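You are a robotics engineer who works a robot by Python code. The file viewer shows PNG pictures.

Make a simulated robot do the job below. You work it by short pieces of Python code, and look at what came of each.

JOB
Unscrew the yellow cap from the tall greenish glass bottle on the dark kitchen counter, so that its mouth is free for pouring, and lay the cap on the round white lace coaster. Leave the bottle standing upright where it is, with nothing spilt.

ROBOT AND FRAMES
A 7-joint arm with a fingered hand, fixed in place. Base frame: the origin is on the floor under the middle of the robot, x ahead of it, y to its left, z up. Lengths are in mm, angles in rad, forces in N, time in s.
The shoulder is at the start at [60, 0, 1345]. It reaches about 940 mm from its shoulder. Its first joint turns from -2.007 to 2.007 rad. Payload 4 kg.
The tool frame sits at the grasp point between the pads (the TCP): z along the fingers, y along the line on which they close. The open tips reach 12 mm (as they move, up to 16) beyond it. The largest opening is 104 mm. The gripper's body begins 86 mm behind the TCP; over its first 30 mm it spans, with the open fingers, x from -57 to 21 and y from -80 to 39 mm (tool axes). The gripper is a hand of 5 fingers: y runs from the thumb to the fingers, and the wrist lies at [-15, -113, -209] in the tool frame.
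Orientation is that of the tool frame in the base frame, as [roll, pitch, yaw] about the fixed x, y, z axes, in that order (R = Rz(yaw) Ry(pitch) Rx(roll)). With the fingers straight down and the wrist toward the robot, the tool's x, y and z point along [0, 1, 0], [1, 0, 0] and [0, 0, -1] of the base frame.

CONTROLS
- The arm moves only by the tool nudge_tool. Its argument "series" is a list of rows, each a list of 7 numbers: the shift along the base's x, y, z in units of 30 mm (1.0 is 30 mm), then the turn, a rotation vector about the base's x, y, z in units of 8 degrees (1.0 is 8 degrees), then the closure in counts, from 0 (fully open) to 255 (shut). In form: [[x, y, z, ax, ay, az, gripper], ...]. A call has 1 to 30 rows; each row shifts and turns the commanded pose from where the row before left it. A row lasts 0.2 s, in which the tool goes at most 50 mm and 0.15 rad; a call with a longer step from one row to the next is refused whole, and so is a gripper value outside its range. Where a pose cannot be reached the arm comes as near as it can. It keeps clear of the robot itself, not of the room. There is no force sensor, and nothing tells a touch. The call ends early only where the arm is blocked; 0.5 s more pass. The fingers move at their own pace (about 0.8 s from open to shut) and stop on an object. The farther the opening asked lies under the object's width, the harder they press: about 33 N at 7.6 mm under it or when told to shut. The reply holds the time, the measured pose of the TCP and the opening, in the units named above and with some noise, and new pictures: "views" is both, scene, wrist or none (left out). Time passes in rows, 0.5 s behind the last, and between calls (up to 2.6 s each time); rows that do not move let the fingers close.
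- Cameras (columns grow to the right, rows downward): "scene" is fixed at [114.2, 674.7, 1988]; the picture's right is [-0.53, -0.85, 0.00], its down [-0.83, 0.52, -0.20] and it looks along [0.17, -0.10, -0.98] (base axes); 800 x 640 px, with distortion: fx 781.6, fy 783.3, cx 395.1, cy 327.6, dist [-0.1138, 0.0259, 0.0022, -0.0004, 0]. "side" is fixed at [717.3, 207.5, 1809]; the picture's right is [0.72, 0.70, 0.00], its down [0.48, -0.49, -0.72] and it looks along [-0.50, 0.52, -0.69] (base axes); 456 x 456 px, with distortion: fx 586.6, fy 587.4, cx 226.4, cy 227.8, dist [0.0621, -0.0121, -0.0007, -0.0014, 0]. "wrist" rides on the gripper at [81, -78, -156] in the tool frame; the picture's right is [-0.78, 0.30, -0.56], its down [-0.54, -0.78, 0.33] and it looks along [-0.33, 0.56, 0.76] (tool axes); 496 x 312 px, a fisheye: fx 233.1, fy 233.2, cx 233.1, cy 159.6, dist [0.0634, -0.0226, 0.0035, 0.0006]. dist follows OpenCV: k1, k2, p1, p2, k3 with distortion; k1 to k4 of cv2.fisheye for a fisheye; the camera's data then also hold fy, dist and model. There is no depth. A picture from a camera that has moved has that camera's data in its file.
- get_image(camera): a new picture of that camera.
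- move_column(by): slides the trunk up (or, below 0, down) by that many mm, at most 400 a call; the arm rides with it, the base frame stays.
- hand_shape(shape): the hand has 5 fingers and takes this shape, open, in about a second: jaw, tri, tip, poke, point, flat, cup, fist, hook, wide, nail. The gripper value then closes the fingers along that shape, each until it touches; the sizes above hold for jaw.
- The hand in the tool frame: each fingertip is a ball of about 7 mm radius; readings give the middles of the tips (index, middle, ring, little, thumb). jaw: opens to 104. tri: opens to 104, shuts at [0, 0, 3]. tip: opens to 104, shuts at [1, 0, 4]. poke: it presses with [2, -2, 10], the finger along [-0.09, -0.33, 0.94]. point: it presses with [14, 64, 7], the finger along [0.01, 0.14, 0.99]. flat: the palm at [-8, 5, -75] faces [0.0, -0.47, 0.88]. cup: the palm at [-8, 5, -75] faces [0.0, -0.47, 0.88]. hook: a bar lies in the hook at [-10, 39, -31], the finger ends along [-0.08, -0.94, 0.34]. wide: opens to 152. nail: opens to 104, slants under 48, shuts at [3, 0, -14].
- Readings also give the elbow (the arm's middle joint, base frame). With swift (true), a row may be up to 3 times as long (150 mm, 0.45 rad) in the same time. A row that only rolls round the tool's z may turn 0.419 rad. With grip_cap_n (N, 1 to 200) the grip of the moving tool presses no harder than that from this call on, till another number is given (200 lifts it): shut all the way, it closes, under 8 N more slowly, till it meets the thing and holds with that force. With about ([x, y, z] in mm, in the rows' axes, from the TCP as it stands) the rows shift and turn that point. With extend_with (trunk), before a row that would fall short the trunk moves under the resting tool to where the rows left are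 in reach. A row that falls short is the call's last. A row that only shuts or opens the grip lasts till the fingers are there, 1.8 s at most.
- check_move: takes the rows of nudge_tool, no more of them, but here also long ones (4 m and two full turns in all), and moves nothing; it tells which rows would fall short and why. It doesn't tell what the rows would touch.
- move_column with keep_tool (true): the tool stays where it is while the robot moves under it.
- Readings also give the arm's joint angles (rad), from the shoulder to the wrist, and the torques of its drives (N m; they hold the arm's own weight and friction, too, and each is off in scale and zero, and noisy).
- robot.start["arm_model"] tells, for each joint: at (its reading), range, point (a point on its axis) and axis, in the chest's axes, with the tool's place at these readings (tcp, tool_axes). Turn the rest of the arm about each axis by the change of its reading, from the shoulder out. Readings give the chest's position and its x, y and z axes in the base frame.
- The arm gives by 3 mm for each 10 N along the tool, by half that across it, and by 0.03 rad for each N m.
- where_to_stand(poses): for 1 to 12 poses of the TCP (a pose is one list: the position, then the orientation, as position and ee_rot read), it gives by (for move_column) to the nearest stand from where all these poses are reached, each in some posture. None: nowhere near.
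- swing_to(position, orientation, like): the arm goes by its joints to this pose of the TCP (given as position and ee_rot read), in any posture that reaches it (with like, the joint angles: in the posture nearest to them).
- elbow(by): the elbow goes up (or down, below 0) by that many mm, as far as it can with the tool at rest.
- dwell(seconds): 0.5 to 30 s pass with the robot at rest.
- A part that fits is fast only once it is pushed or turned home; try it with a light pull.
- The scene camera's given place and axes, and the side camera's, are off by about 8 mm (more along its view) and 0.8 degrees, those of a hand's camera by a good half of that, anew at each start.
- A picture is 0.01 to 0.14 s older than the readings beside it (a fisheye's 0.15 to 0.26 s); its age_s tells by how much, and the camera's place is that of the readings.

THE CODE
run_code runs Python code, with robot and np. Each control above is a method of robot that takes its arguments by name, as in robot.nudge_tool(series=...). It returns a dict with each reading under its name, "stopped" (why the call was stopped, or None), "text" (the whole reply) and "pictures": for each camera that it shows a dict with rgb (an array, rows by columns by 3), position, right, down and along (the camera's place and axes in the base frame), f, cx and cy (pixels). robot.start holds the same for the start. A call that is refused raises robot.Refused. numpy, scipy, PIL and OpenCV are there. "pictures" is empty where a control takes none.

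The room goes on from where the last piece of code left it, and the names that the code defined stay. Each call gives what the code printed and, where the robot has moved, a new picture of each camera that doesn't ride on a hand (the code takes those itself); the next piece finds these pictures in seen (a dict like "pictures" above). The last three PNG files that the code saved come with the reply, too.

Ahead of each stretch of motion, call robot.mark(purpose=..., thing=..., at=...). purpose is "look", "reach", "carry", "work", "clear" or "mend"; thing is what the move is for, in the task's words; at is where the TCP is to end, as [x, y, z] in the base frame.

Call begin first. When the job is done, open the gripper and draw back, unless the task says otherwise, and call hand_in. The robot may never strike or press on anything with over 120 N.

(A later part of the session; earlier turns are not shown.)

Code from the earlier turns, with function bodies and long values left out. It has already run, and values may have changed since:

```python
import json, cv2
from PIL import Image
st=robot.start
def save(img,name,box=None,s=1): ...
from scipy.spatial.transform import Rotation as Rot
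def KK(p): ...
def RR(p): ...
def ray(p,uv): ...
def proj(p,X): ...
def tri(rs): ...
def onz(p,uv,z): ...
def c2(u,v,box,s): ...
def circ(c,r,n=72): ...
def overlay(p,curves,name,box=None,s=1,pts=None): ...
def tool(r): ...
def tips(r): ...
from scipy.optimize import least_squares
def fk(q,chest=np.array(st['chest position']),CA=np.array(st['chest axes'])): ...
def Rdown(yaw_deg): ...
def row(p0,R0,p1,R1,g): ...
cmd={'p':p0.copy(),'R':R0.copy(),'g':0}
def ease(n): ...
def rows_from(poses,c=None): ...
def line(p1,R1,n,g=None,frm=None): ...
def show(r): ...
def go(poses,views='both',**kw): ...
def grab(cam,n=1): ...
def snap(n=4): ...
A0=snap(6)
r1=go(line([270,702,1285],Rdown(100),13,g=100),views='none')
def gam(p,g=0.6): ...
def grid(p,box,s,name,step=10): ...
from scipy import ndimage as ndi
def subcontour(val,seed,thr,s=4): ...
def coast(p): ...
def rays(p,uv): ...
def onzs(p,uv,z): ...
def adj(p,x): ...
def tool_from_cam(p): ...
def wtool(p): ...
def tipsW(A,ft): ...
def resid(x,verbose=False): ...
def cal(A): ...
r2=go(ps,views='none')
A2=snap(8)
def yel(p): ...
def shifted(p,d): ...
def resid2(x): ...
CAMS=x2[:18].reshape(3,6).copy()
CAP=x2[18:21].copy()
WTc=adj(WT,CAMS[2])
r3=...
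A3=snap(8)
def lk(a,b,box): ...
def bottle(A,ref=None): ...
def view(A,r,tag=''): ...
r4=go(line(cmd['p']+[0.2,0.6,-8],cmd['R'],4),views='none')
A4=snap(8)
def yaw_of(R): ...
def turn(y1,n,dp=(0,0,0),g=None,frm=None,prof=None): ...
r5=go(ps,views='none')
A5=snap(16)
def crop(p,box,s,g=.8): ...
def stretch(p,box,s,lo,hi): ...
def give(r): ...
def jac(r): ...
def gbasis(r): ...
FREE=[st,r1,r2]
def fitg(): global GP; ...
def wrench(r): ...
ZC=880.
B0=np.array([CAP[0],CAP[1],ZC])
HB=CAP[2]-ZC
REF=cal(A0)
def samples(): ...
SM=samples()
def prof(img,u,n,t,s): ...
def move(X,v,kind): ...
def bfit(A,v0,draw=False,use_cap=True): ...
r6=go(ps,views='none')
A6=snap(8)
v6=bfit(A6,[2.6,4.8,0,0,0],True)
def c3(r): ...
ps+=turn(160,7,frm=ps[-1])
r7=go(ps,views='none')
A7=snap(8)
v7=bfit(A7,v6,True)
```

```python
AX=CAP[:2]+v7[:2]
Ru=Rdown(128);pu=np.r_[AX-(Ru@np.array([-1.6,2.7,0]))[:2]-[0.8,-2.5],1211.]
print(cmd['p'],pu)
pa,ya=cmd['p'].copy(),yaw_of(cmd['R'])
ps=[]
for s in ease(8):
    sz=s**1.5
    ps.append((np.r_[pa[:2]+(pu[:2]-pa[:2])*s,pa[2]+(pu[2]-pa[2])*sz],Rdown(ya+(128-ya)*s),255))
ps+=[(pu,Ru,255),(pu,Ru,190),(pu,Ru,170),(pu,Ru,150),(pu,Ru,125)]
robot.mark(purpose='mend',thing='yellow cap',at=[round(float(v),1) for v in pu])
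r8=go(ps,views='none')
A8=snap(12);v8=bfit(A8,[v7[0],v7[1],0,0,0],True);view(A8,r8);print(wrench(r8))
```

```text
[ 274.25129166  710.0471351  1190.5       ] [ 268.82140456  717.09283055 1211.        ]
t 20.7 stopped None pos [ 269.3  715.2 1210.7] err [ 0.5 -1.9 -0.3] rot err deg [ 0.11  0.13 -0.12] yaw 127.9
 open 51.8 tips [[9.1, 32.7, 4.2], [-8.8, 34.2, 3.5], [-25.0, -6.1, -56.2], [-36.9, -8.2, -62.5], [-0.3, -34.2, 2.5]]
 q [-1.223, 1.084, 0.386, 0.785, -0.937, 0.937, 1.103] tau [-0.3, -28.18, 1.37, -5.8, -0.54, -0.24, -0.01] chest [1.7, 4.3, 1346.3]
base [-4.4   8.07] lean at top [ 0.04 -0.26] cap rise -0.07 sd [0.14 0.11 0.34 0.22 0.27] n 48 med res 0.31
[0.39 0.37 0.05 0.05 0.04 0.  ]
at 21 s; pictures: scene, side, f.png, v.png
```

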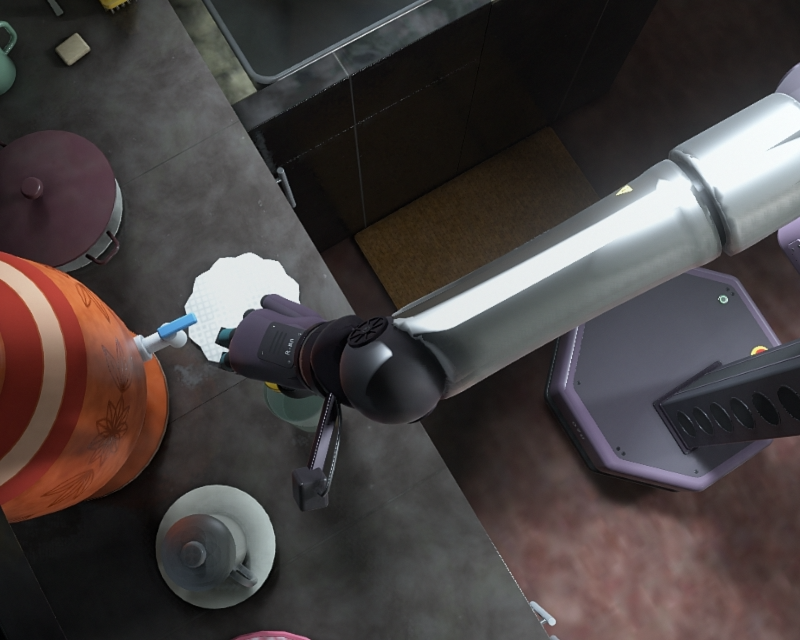

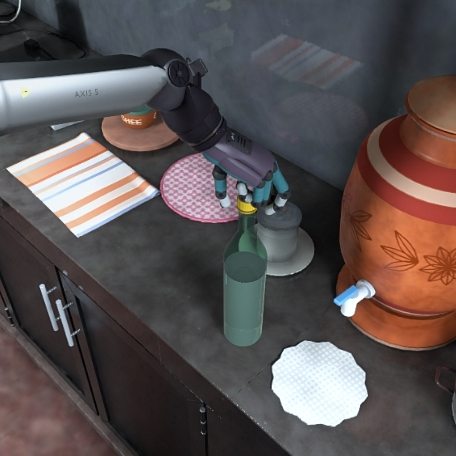

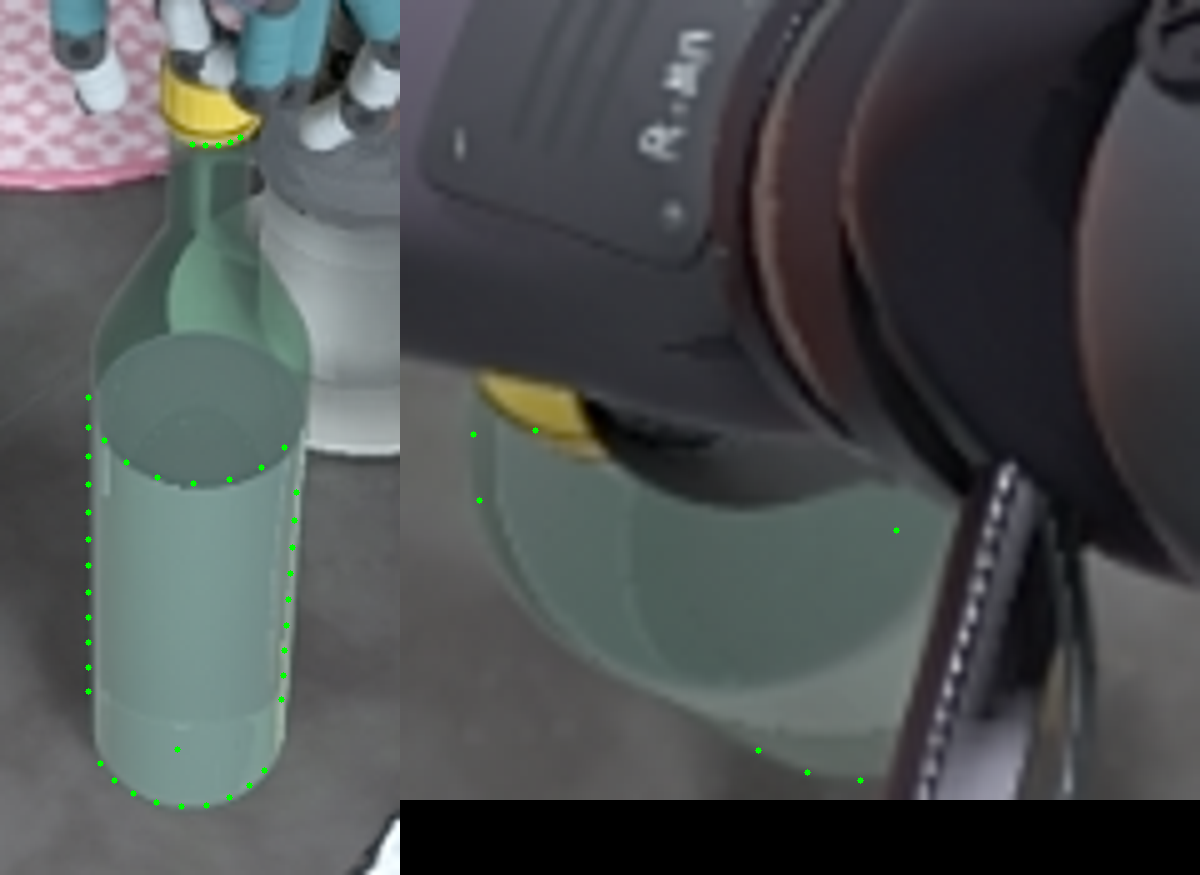

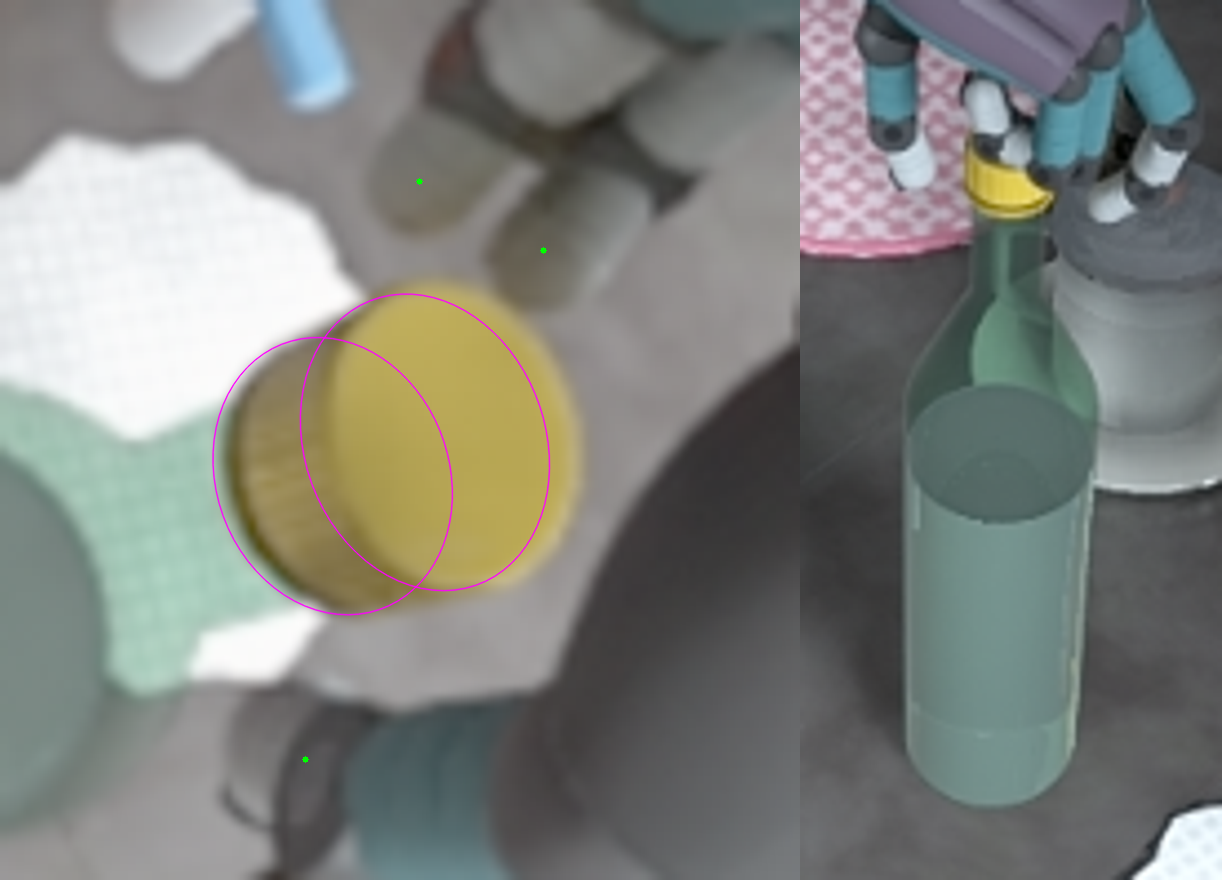

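```python
print('ray',onz(WTc,(241.4,194.1),-11.3))
BETA=45
def Rt(psi,beta=None): return Rdown(psi)@Rot.from_euler('y',-(BETA if beta is None else beta),degrees=True).as_matrix()
AX=CAP[:2]+v8[:2]
CU=np.array([-2.5,1.5,-2.8])   # cap top centre in the untilted hand frame
ERR=np.array([0.5,-2.2,0])
def tcp_for(psi,top,cu=None): return np.array(top,float)-Rdown(psi)@(CU if cu is None else cu)-ERR
top=np.r_[AX,CAP[2]]
tg=tcp_for(158,top);print(tg)
ps=line(tg,Rt(158),11,g=125)
chk=ps+[(tcp_for(a,top),Rt(a),125) for a in range(165,290,7)]
print(robot.check_move(series=rows_from(chk))['text'])
def ik(p,R,q0,chest=np.array([1.5,4,1345.5])):
    def f(q):
        P,Rq,_,_=fk(q,chest,np.eye(3));return np.r_[(P-p),Rot.from_matrix(Rq@R.T).as_rotvec()*300,(q-q0)*.5]
    return least_squares(f,q0).x
q=np.array(r8['joint angles'])
for p_,R_,g_ in chk[::2]:
    q=ik(p_,R_,q);print(q.round(2),fk(q)[2][[3,5]].round(0).tolist())
```

```text
ray [  2.9091979   -1.84264931 -11.3       ]
[ 263.23008112  718.80256826 1219.07557953]
every row is in reach
fingertips at the last pose, as now bent (base frame): [[237.0, 704.0, 1211.0], [233.0, 716.0, 1223.0], [280.0, 696.0, 1277.0], [280.0, 700.0, 1290.0], [301.0, 726.0, 1218.0]]
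[-1.24  1.11  0.38  0.75 -0.94  0.96  1.08] [[162.0, 296.0, 1501.0], [185.0, 635.0, 1418.0]]
[-1.28  1.13  0.36  0.7  -0.98  1.    0.98] [[151.0, 303.0, 1494.0], [170.0, 644.0, 1416.0]]
[-1.34  1.16  0.32  0.65 -1.06  1.05  0.83] [[133.0, 314.0, 1482.0], [144.0, 655.0, 1408.0]]
[-1.4   1.2   0.27  0.62 -1.14  1.08  0.67] [[114.0, 321.0, 1473.0], [117.0, 662.0, 1395.0]]
[-1.44  1.21  0.23  0.63 -1.21  1.08  0.57] [[102.0, 325.0, 1468.0], [98.0, 664.0, 1381.0]]
[-1.46  1.21  0.21  0.64 -1.23  1.08  0.53] [[97.0, 326.0, 1467.0], [92.0, 664.0, 1375.0]]
[-1.39  1.07  0.22  0.93 -1.32  0.81  0.55] [[114.0, 302.0, 1513.0], [110.0, 624.0, 1375.0]]
[-1.32  0.97  0.23  1.11 -1.42  0.55  0.52] [[132.0, 281.0, 1541.0], [137.0, 589.0, 1375.0]]
[-1.23  0.92  0.25  1.22 -1.51  0.29  0.43] [[153.0, 263.0, 1556.0], [172.0, 562.0, 1375.0]]
[-1.01  0.94  0.49  1.26 -1.42  0.15  0.01] [[210.0, 241.0, 1550.0], [213.0, 544.0, 1375.0]]
[-1.18  0.91  0.08  1.23 -1.88 -0.33  0.57] [[166.0, 254.0, 1560.0], [256.0, 537.0, 1375.0]]
[-1.11  0.96  0.08  1.12 -1.98 -0.61  0.5 ] [[187.0, 257.0, 1546.0], [300.0, 541.0, 1375.0]]
[-1.07  1.05  0.07  0.95 -2.09 -0.89  0.46] [[206.0, 266.0, 1519.0], [342.0, 555.0, 1375.0]]
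[-1.05  1.19  0.06  0.67 -2.17 -1.19  0.45] [[222.0, 282.0, 1474.0], [379.0, 578.0, 1375.0]]
[-1.05  1.53  0.04  0.   -2.21 -1.6   0.57] [[234.0, 304.0, 1360.0], [408.0, 607.0, 1375.0]]
at 21 s; pictures: scene, side
```

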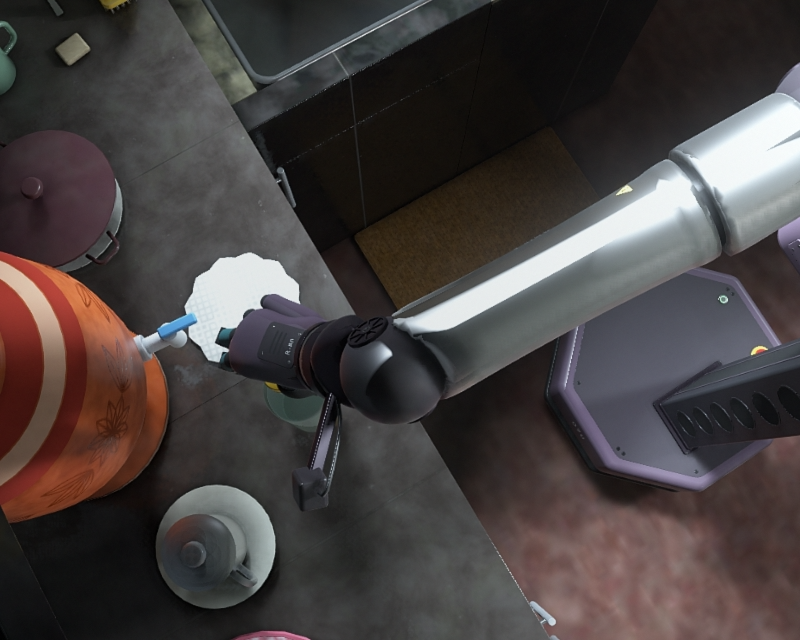

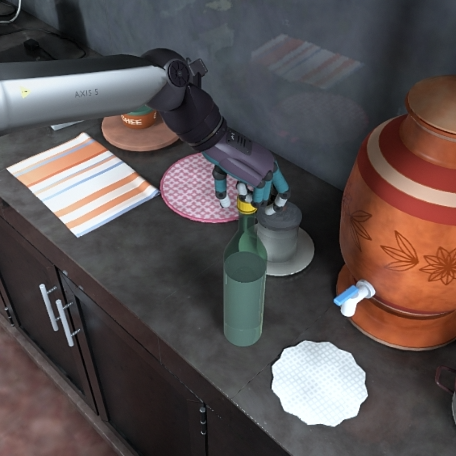

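```python
tg=tcp_for(155,top)
ps=line(tg,Rt(155),10,g=135)
robot.mark(purpose='mend',thing='yellow cap',at=[round(float(v),1) for v in tg])
r9=go(ps,views='none')
A9=snap(12);v9=bfit(A9,v8,False);print(wrench(r9))
def view2(A,r,top,tag='',pose=None):
    p,R=pose if pose else tool(r);q=dict(WTc);q['rgb']=gam(A['wrist'],.55)['rgb']
    T=lambda X:(X-p)@R
    a=overlay(q,[T(circ(top,15.7)),T(circ(top-[0,0,18],15.7))],None,(185,140,285,250),8,np.array(r['fingertips']))
    b=np.array(Image.fromarray(gam(A['side'],.75)['rgb']).crop((200,165,295,363)).resize((422,880),Image.BICUBIC))
    Image.fromarray(np.hstack([a,b])).save('v%s.png'%tag)
view2(A9,r9,top)
p,R=tool(r9);print(Rdown(155).T@(top-p),tool_from_cam(A9['wrist'])[0])
grid(gam(A9['wrist'],.55),(200,150,280,240),11,'a.png')
```

```text
t 23.1 stopped None pos [ 260.9  717.9 1219.7] err [-2.3 -1.1  0.6] rot err deg [0.02 0.2  0.04] yaw 155.1
 open 49.7 tips [[8.2, 31.7, 4.3], [-9.0, 32.0, 3.9], [-24.9, -6.8, -54.3], [-36.2, -8.3, -61.7], [0.5, -33.2, 2.6]]
 q [-1.468, 1.225, 0.197, 0.597, -1.204, 1.129, 0.543] tau [-0.07, -29.92, 0.16, -5.71, -0.97, 0.01, -0.01] chest [1.2, 4.6, 1346.3]
base [-4.49  8.02] lean at top [ 0.2  -0.01] cap rise -0.04 sd [0.13 0.12 0.18 0.21 0.19] n 57 med res 0.63
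[  9.98 -31.28  18.6   -0.5   -3.5    5.98]
[-5.53131281  1.64895567 -2.17557953] [ 261.43772663  716.68864386 1219.99817712]
at 23 s; pictures: scene, side, v.png, a.png
```

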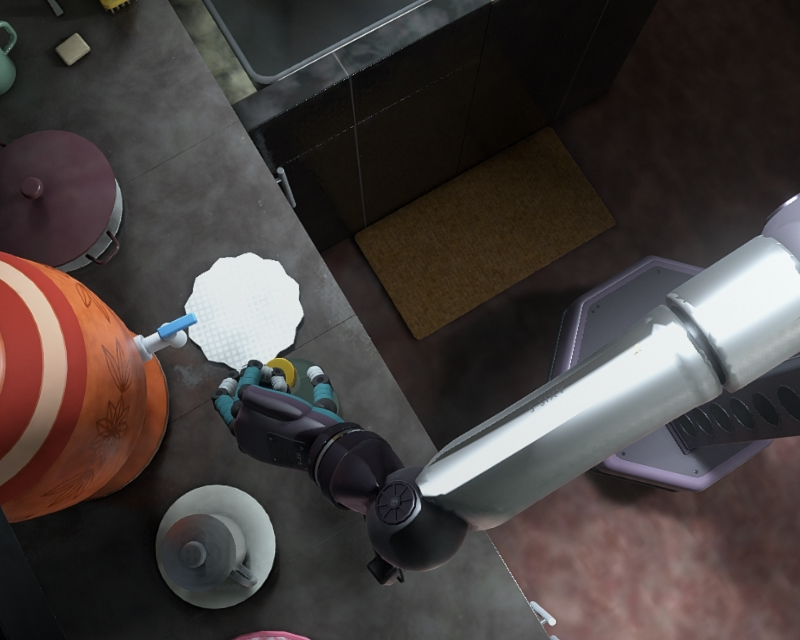

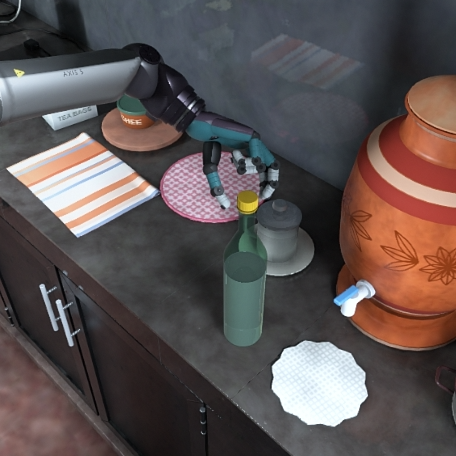

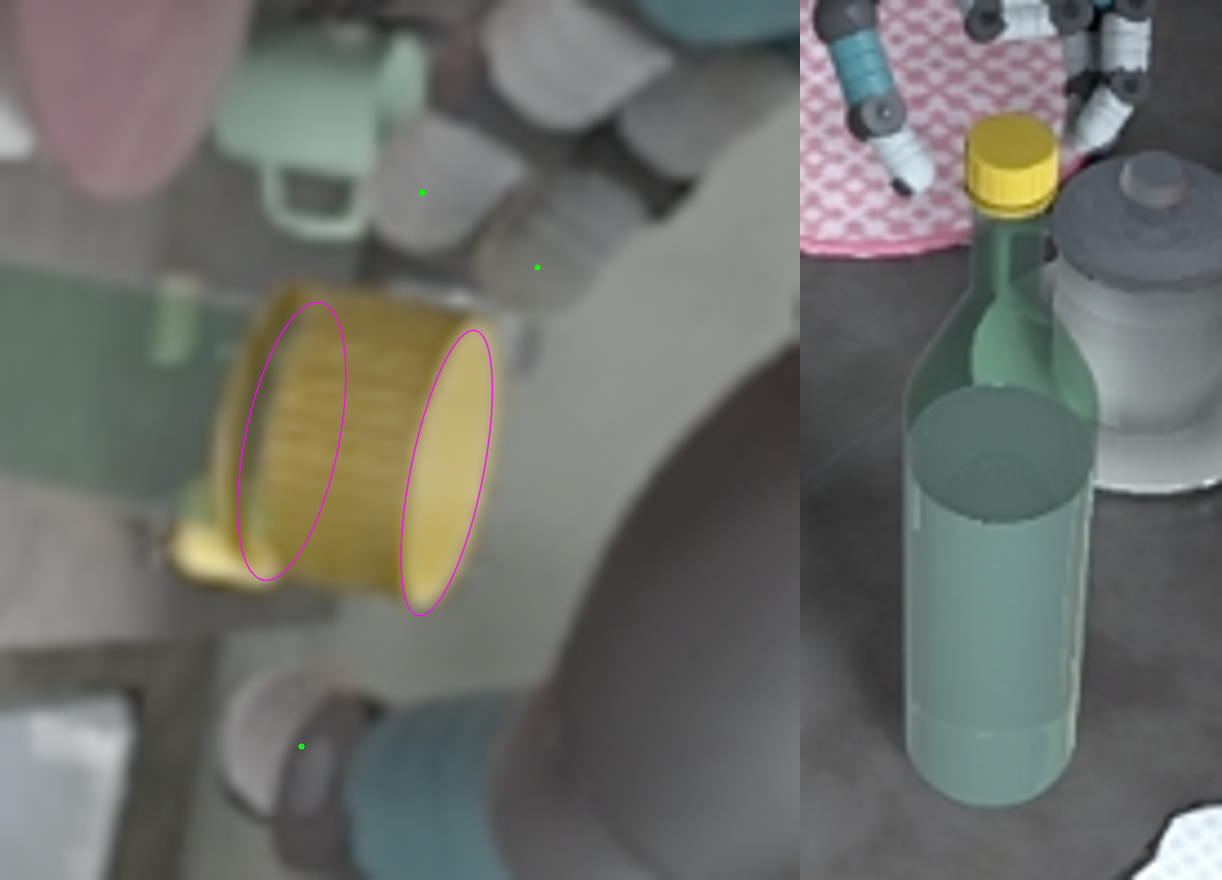

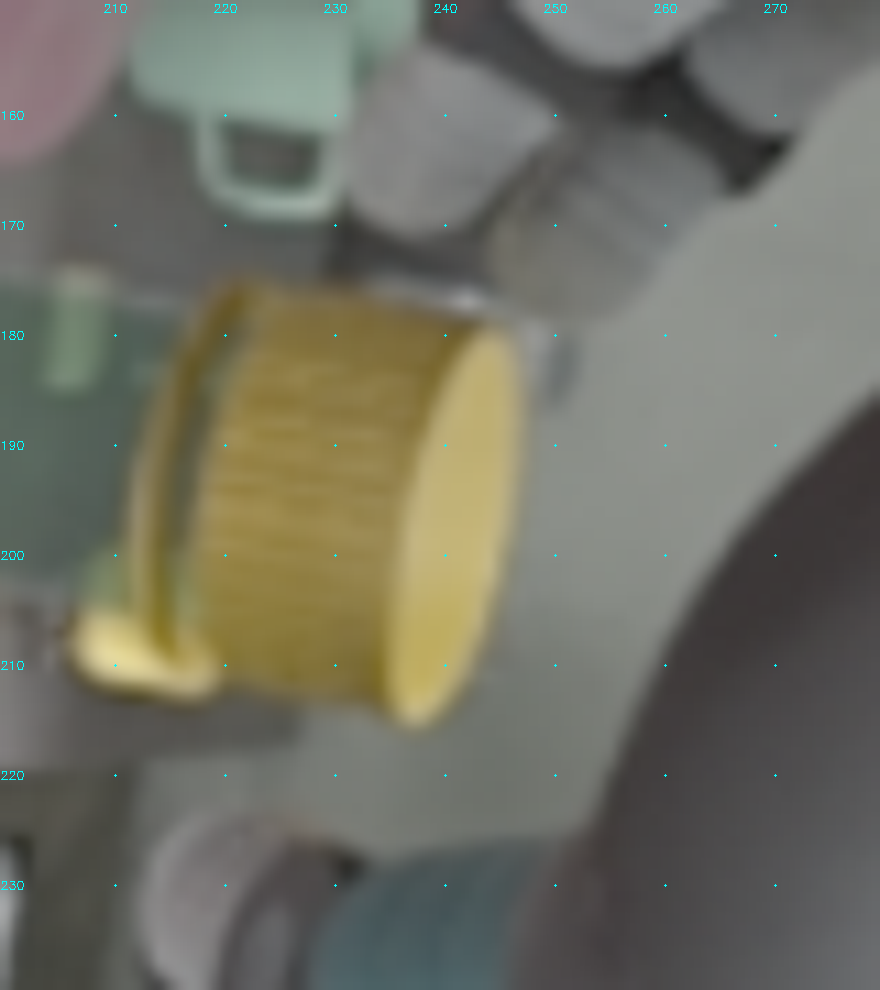

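```python
def fitg():
    global GP
    w=np.array([.6,.8,.4,.4,.08,.08,.04])
    A=np.vstack([np.c_[gbasis(r_),np.eye(7)]/w[:,None] for r_ in FREE]+[np.c_[np.zeros((7,5)),np.diag(1/w)]])
    b=np.concatenate([np.array(r_['joint torques'])/w for r_ in FREE]+[np.zeros(7)])
    GP=np.linalg.lstsq(A,b,rcond=None)[0]
FREE=[st,r1,r2,r8,r9];fitg();print(GP.round(3))
for r_ in (st,r1,r2,r3,r4,r5,r6,r7,r8,r9): print(wrench(r_))
print('top face',lk(A0['side'],A9['side'],(238,196,254,211)),'ring',lk(A0['side'],A9['side'],(240,215,252,222)))
print(tri([ray(adj(A8['wrist'],CAMS[2]),(241.4,194.1)),ray(adj(A9['wrist'],CAMS[2]),(241.2,197.0))]),top)
t=cmd['p']+[2.8,0.0,0.6]
robot.mark(purpose='reach',thing='yellow cap',at=[round(float(v),1) for v in t])
R_=cmd['R']
r10=go([(t,R_,148),(t,R_,162),(t,R_,174),(t,R_,188),(t,R_,255),(t,R_,255)],views='none')
A10=snap(8);v10=bfit(A10,v9,False);print(wrench(r10));view2(A10,r10,top)
def untilt(r):
    p,R=tool(r);psi=np.degrees(np.arctan2(R[1,1],R[0,1]))+90
    U=(np.array(r['fingertips'])[[0,1,4]]@R.T)@Rdown(psi)
    c=least_squares(lambda v:np.hypot(*(U[:,:2]-v[:2]).T)-v[2],[0,0,20]).x
    print('psi',round(psi%360,1),'tips',U.round(1).tolist(),'centre',c.round(1),'tip heights',(p[2]-U[:,2]).round(1));return c
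untilt(r10)
```

```text
[ 7.044e+00  1.723e+00  1.000e-03  8.200e-02  1.090e-01 -7.600e-02
 -1.160e+00  1.700e-01  2.940e-01  5.000e-03  6.100e-02  2.000e-03]
[ 0.47  0.84 -1.26 -0.07  0.02 -0.05]
[-0.28 -0.17  0.5  -0.01 -0.02 -0.  ]
[-0.2  -0.16 -0.07 -0.01 -0.    0.03]
[-0.51  1.04  0.11  0.02 -0.06 -0.04]
[-1.39 -0.25  9.42  0.06  0.02 -0.11]
[ 1.92 -0.57 21.62  0.17 -0.09 -0.37]
[-0.21 -0.04 32.25  0.26 -0.17 -0.33]
[ 2.49  0.25 29.91  0.27 -0.1  -0.45]
[ 0.29  0.22 -0.05  0.03  0.02  0.01]
[ 0.12 -0.05  0.17  0.    0.01 -0.03]
top face [ 1.13 -3.87] ring [ 1.01 -3.73]
(array([ 267.47176762,  716.94825878, 1222.30521839]), [0.4, 0.4]) [ 266.60995065  717.05682756 1221.87557953]
t 25.5 stopped None pos [ 264.9  718.2 1220.9] err [-1.1 -0.8  1.2] rot err deg [ 0.2  -0.01  0.17] yaw 155.0
 open 23.6 tips [[8.1, 19.4, 3.3], [-9.6, 17.6, 2.2], [-24.9, -6.6, -63.9], [-36.7, -6.6, -69.9], [1.2, -17.8, 2.0]]
 q [-1.464, 1.225, 0.195, 0.595, -1.206, 1.126, 0.541] tau [-0.13, -27.76, 0.31, -5.1, -0.63, -0.04, 0.02] chest [0.1, 4.2, 1346.2]
base [-4.44  8.02] lean at top [0.42 0.26] cap rise -0.15 sd [0.13 0.11 0.2  0.21 0.18] n 56 med res 0.57
[-0.03 -0.35  2.49  0.03  0.03 -0.02]
psi 155.2 tips [[3.4, 19.4, 8.0], [-8.4, 17.6, -5.3], [-0.6, -17.8, 2.3]] centre [ 0.3  0.9 18.7] tip heights [1212.9 1226.2 1218.6]
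at 26 s; pictures: scene, side, v.png
```

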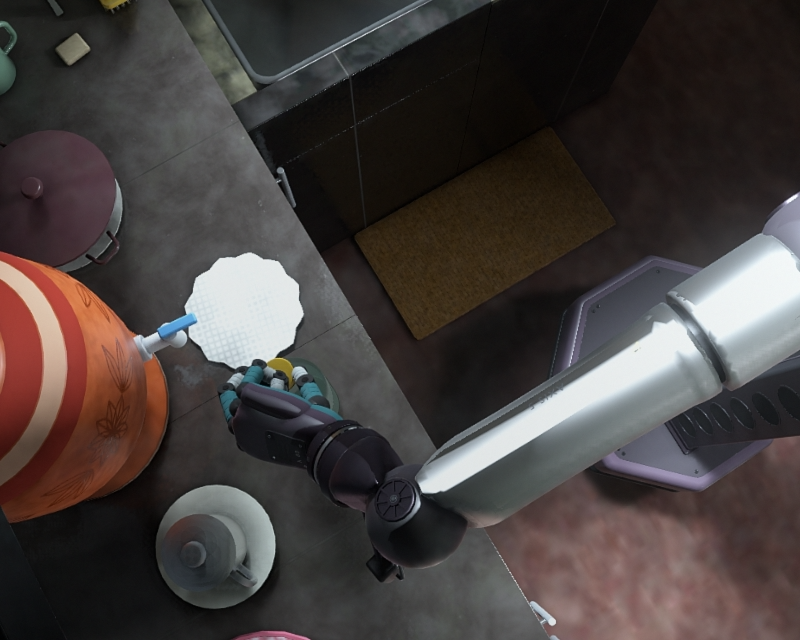

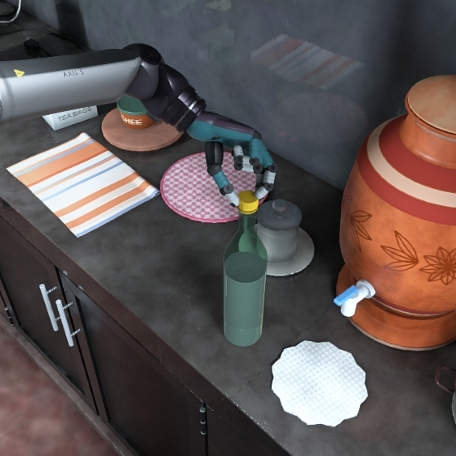

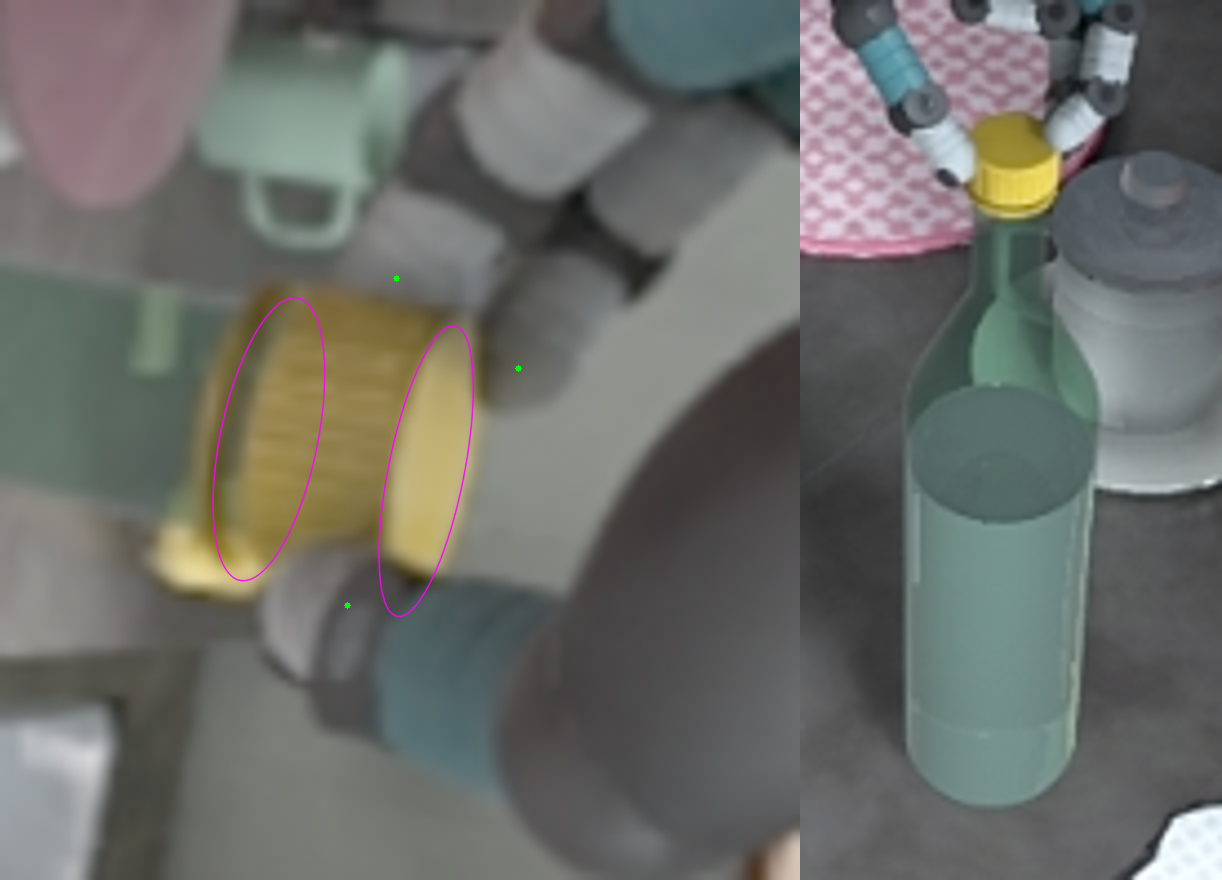

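```python
PSI=155.;CU=np.array([-2.3,1.2,0]);RAD=np.array([0.28,0.96,0])
def twist(dpsi,n,dp=(0,0,0),g=None,frm=None,psi0=None,prof=None):
    pa,Ra,ga=frm if frm else (cmd['p'],cmd['R'],cmd['g'])
    y0=np.degrees(np.arctan2(Ra[1,1],Ra[0,1]))+90;ax=pa+Rdown(y0)@CU;out=[]
    for s in (ease(n) if prof is None else prof):
        Z=Rot.from_euler('z',dpsi*s,degrees=True).as_matrix()
        out.append((ax+np.array(dp)*s-Rdown(y0+dpsi*s)@CU,Z@Ra,ga if g is None else g))
    return out
def step(dpsi,dz,n,dxy=(0,0),vprev=None):
    ps=twist(dpsi,n,np.r_[dxy,dz]+RAD*0.11*dz)
    robot.mark(purpose='work',thing='yellow cap',at=[round(float(v),1) for v in ps[-1][0]])
    r=go(ps,views='none');A=snap(8);v=bfit(A,vprev,False);print('wrench',wrench(r));untilt(r)
    view2(A,r,np.r_[CAP[:2]+v[:2]+v[2:4],CAP[2]]);return r,A,v
r11,A11,v11=step(6,-17,6,(-0.5,-0.3),v10)
```

```text
t 27.1 stopped None pos [ 263.8  715.8 1219.3] err [-1.2 -0.8 16.6] rot err deg [ 0.88 -0.84 -0.65] yaw 159.2
 open 24.2 tips [[6.8, 20.4, 4.5], [-11.1, 20.0, 2.2], [-25.0, -4.2, -65.5], [-36.6, -6.4, -70.4], [0.5, -17.8, 2.0]]
 q [-1.452, 1.164, 0.18, 0.737, -1.25, 1.011, 0.581] tau [-0.08, -7.42, 2.76, 2.97, 3.29, -0.55, 0.4] chest [-0.0, 2.0, 1345.2]
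base [-4.43  7.8 ] lean at top [0.07 0.03] cap rise -0.13 sd [0.13 0.15 0.25 0.26 0.21] n 51 med res 0.36
wrench [-7.400e-01 -1.900e+00  2.677e+01  2.000e-01 -2.000e-02  6.000e-02]
psi 160.4 tips [[1.6, 20.6, 7.6], [-9.3, 19.9, -6.8], [-1.1, -17.8, 2.1]] centre [-2.7  1.6 19.4] tip heights [1211.7 1226.1 1217.2]
at 27 s; pictures: scene, side, v.png
```

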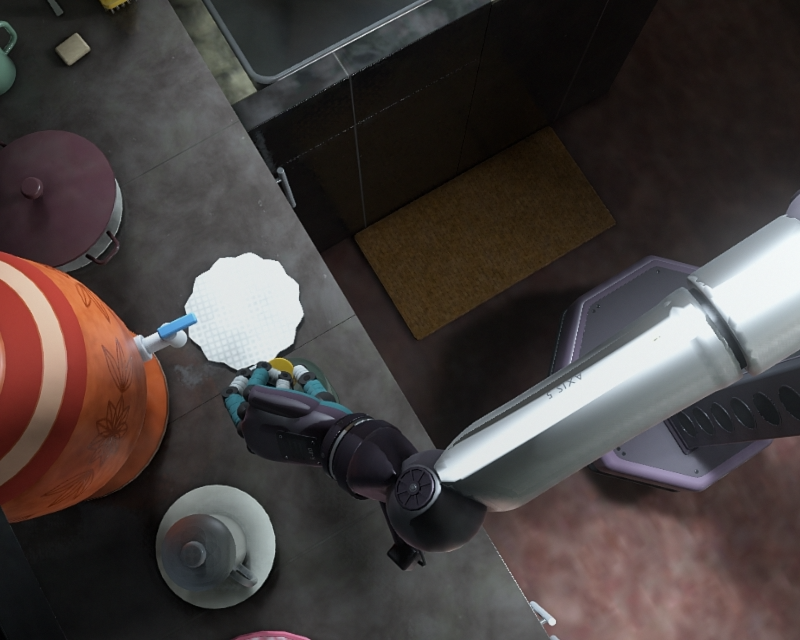

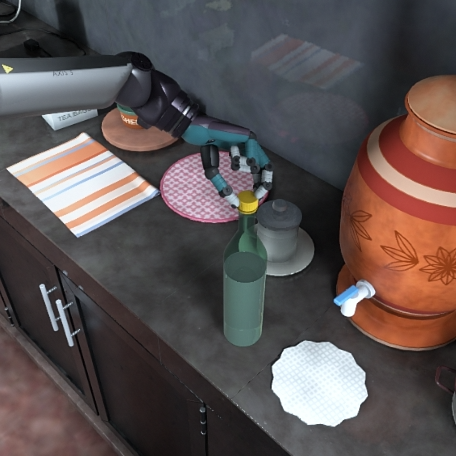

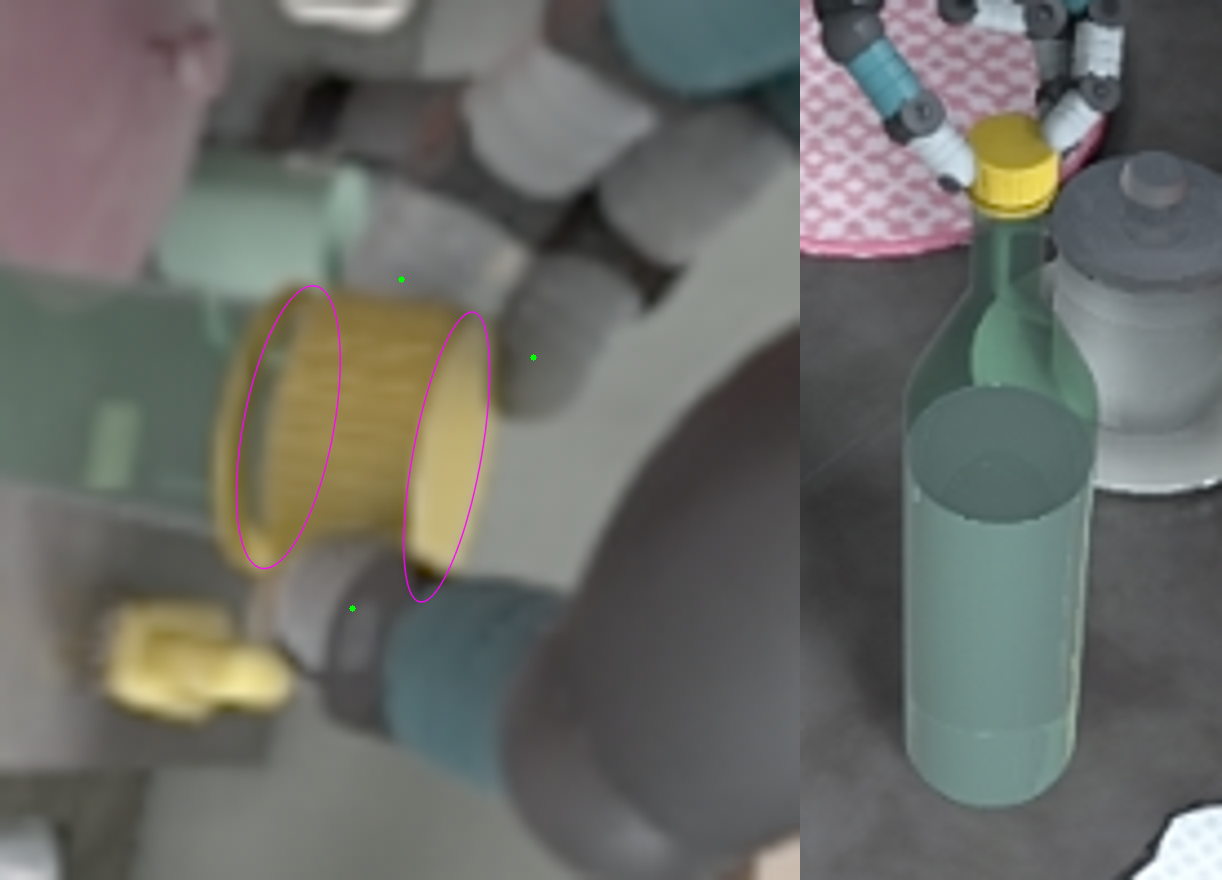

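```python
CU=np.array([-2.6,1.5,0])
r12,A12,v12=step(15,-9,7,(0,0),v11)
```

```text
t 28.9 stopped None pos [ 266.5  715.3 1218.5] err [ 1.5  0.4 24.8] rot err deg [ 2.08 -0.93 -0.84] yaw 173.0
 open 24.9 tips [[6.9, 21.9, 3.8], [-11.1, 17.8, 1.9], [-25.0, -4.2, -65.5], [-36.6, -6.4, -70.4], [0.9, -15.7, 1.2]]
 q [-1.388, 1.03, 0.187, 1.011, -1.396, 0.719, 0.627] tau [-3.86, 6.34, 3.85, 8.65, 4.6, -1.38, 0.75] chest [-0.8, -0.6, 1344.8]
base [-3.52  9.53] lean at top [-0.77 -0.1 ] cap rise -0.41 sd [0.15 0.14 0.23 0.29 0.19] n 46 med res 0.3
wrench [ 2.28 -5.4  40.94  0.37  0.3   0.51]
psi 175.2 tips [[2.1, 22.2, 6.8], [-9.1, 17.5, -7.3], [-0.2, -15.6, 2.1]] centre [ 3.4  3.1 19.1] tip heights [1211.7 1225.8 1216.4]
at 29 s; pictures: scene, side, v.png
```

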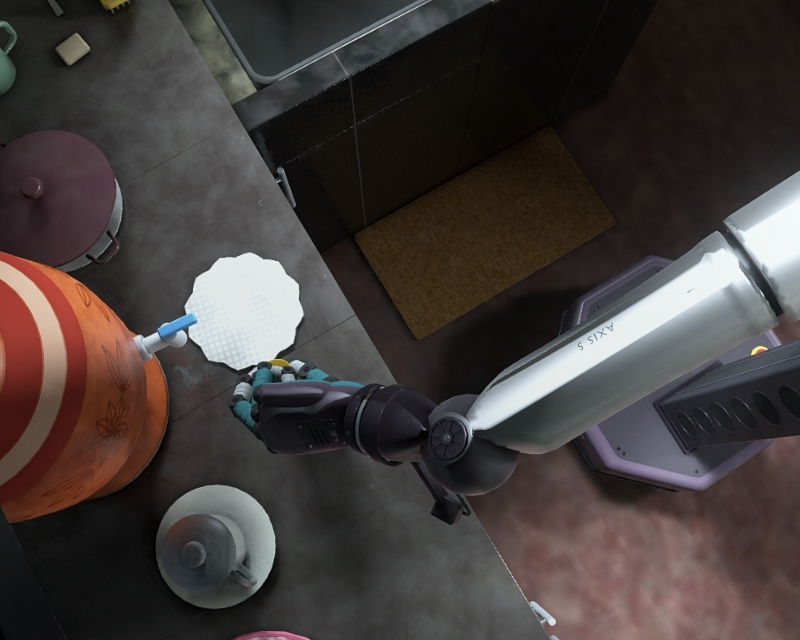

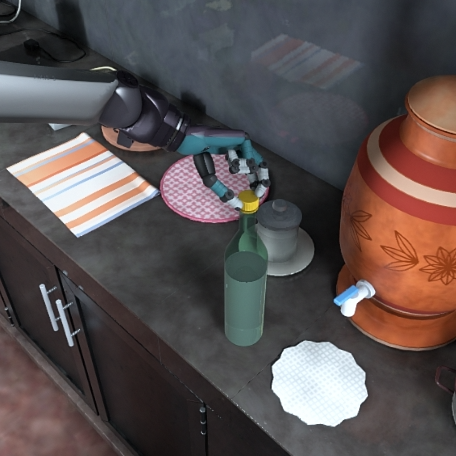

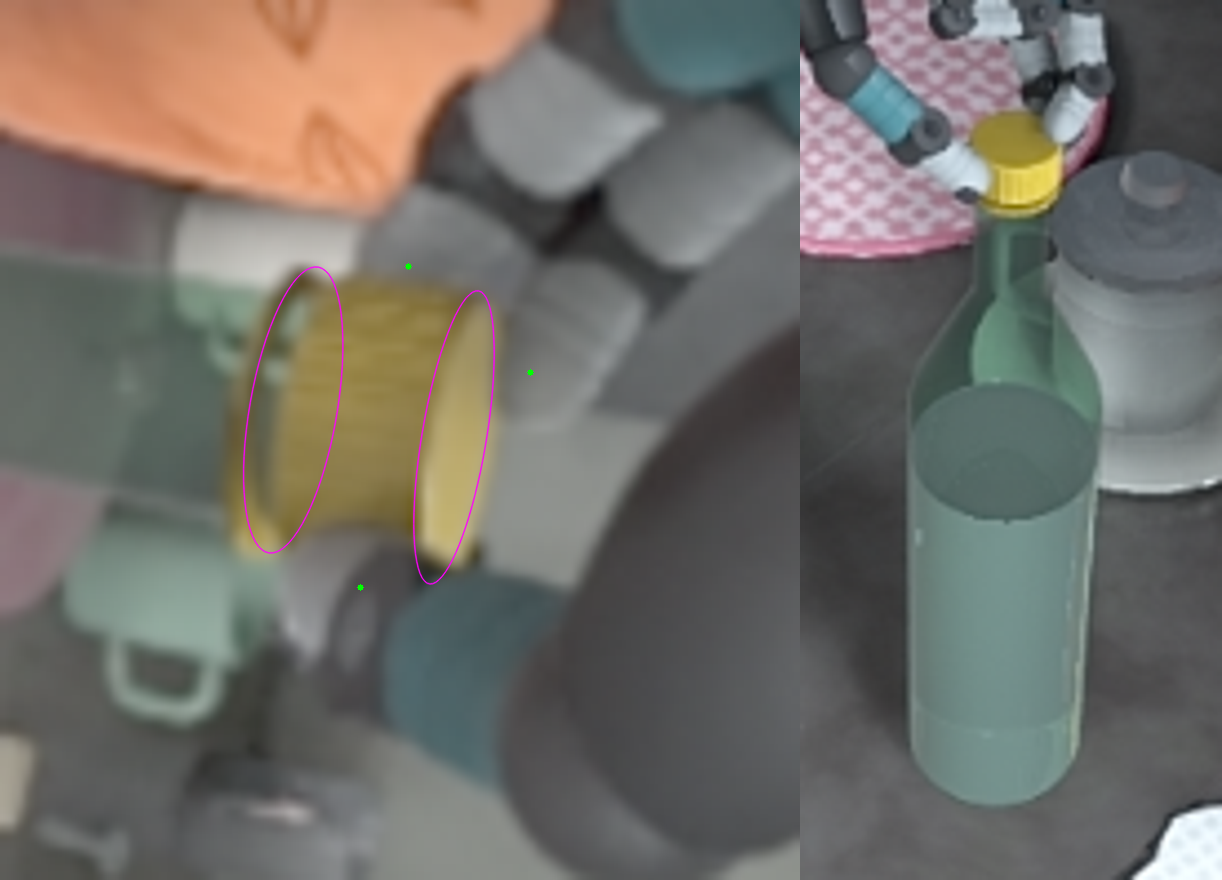

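```python
def unwrap(A,r,v,dang=50):
    p,R=tool(r);cam=p+R@WTc['position'];c=np.r_[CAP[:2]+v[:2]+v[2:4],CAP[2]]
    a0=np.arctan2(cam[1]-c[1],cam[0]-c[0]);zs=np.arange(6,-27,-.1);an=np.radians(np.arange(-dang,dang+.1,.5))
    X=np.stack([c[0]+15.7*np.cos(a0+an)[None]+0*zs[:,None],c[1]+15.7*np.sin(a0+an)[None]+0*zs[:,None],c[2]+zs[:,None]+0*an[None]],-1)
    uv=proj(WTc,(X.reshape(-1,3)-p)@R).reshape(len(zs),len(an),2).astype(np.float32)
    return zs,cv2.remap(A['wrist']['f32'],uv[...,0],uv[...,1],cv2.INTER_CUBIC)
def gaps(items,name='a.png'):
    ims=[];pl=np.full((330,201*len(items),3),255,np.uint8)
    for k,(A,r,v) in enumerate(items):
        zs,U=unwrap(A,r,v);m=U[:,70:131].mean(1);ims.append((255*(U/np.percentile(U,99.5)).clip(0,1)**.8).astype(np.uint8))
        y=(m[:,0]-m[:,2]);y=y/np.median(y[120:170])
        for sig,col in ((y,(255,0,0)),(m[:,1]/np.median(m[120:170,1]),(0,140,0))):
            cv2.polylines(pl,[np.c_[201*k+30+sig*90,np.arange(len(zs))].astype(np.int32)],False,col,1)
        d=np.gradient(ndi.gaussian_filter1d(m[:,0],3))
        from scipy.signal import find_peaks
        pk=find_peaks(np.abs(d),prominence=np.abs(d).max()*.12)[0]
        print(k,[(round(float(zs[i]),1),'+' if d[i]>0 else '-') for i in pk])
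    Image.fromarray(cv2.resize(np.vstack([np.hstack(ims),pl]),None,fx=1.5,fy=1.5)).save(name)
A12=snap(16)
gaps([(A9,r9,v9),(A10,r10,v10),(A11,r11,v11),(A12,r12,v12)])
```

```text
0 [(0.3, '-'), (-16.0, '-'), (-19.0, '+'), (-21.3, '-')]
1 [(0.5, '-'), (-15.4, '-'), (-18.8, '+'), (-20.7, '-')]
2 [(0.7, '-'), (-15.3, '-'), (-18.5, '+'), (-20.7, '-')]
3 [(0.9, '-'), (-15.0, '-'), (-18.3, '+'), (-20.1, '-')]
at 29 s; pictures: a.png
```

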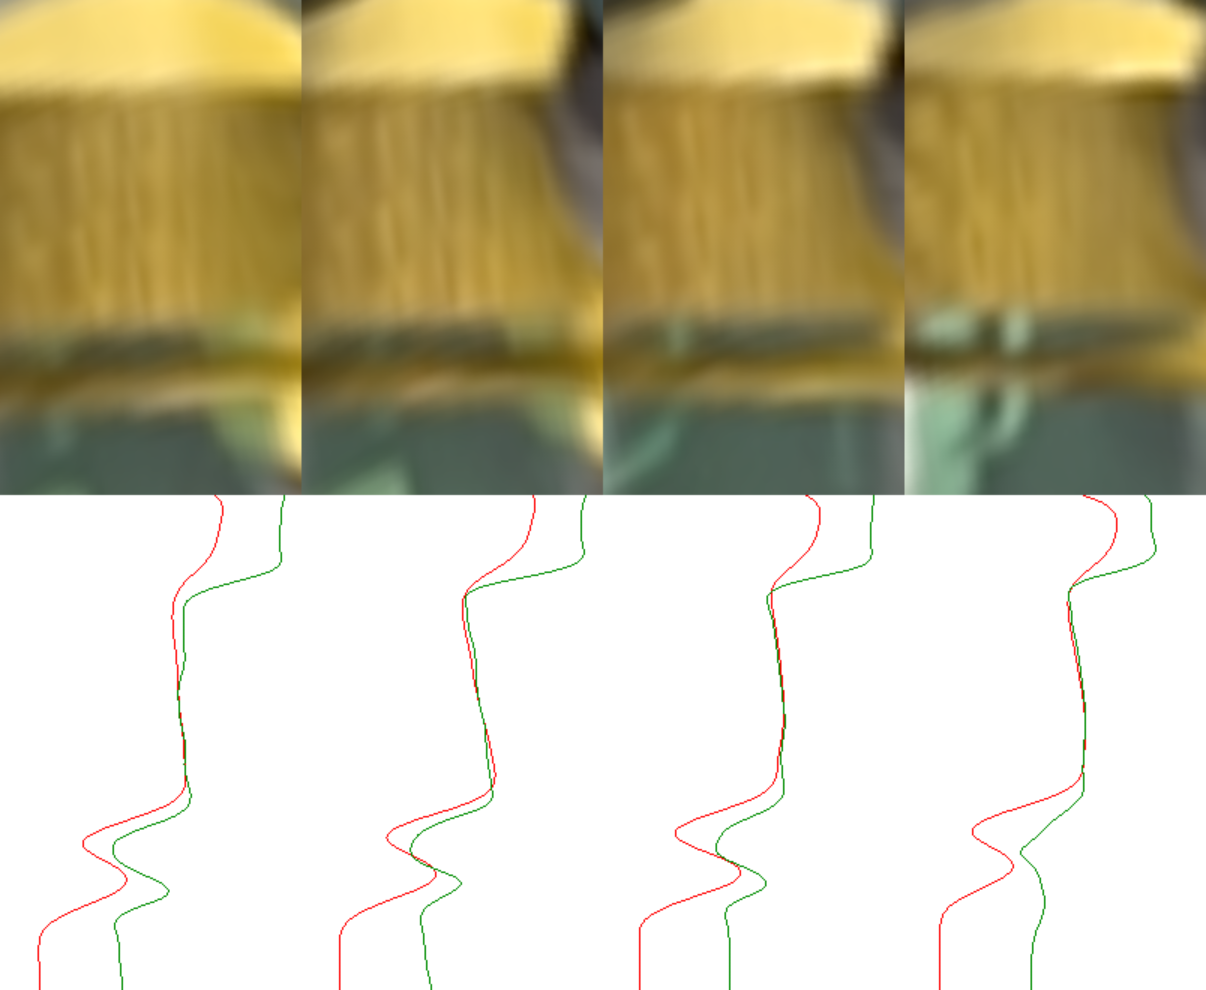

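```python
CU=np.array([-1.0,3.0,0])
ps=line(cmd['p']+[1.2,0,-7]+RAD*0.11*-7,cmd['R'],3)
ps+=twist(20,7,frm=ps[-1])
robot.mark(purpose='work',thing='yellow cap',at=[round(float(v),1) for v in ps[-1][0]])
r13=go(ps,views='none');A13=snap(16);v13=bfit(A13,v12,True);print('wrench',wrench(r13));untilt(r13)
view2(A13,r13,np.r_[CAP[:2]+v13[:2]+v13[2:4],CAP[2]])
gaps([(A10,r10,v10),(A11,r11,v11),(A12,r12,v12),(A13,r13,v13)])
```

```text
t 31.3 stopped None pos [ 269.1  714.9 1218.4] err [ 2.1  1.  31.7] rot err deg [ 2.53 -1.1  -1.  ] yaw 192.8
 open 25.7 tips [[5.8, 22.5, 3.9], [-12.7, 18.5, 0.4], [-25.0, -4.2, -65.5], [-36.6, -6.4, -70.4], [0.9, -15.7, 1.2]]
 q [-1.312, 0.927, 0.136, 1.218, -1.63, 0.323, 0.679] tau [-2.79, 15.07, 1.97, 13.46, 3.09, -2.01, 0.85] chest [-1.8, -1.4, 1344.4]
base [-3.48  9.99] lean at top [-0.57 -0.36] cap rise -0.38 sd [0.15 0.14 0.23 0.27 0.18] n 44 med res 0.31
wrench [ -1.47 -13.66  53.83   0.28   0.47   0.62]
psi 195.0 tips [[1.1, 22.7, 6.0], [-9.0, 18.2, -9.7], [-0.3, -15.6, 2.1]] centre [ 3.8  3.4 19.5] tip heights [1212.4 1228.1 1216.3]
0 [(0.5, '-'), (-15.4, '-'), (-18.8, '+'), (-20.7, '-')]
1 [(0.7, '-'), (-15.3, '-'), (-18.5, '+'), (-20.7, '-')]
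2 [(0.9, '-'), (-15.0, '-'), (-18.3, '+'), (-20.1, '-')]
3 [(1.7, '-'), (-16.3, '-'), (-17.9, '+')]
at 31 s; pictures: scene, side, f.png, v.png, a.png
```

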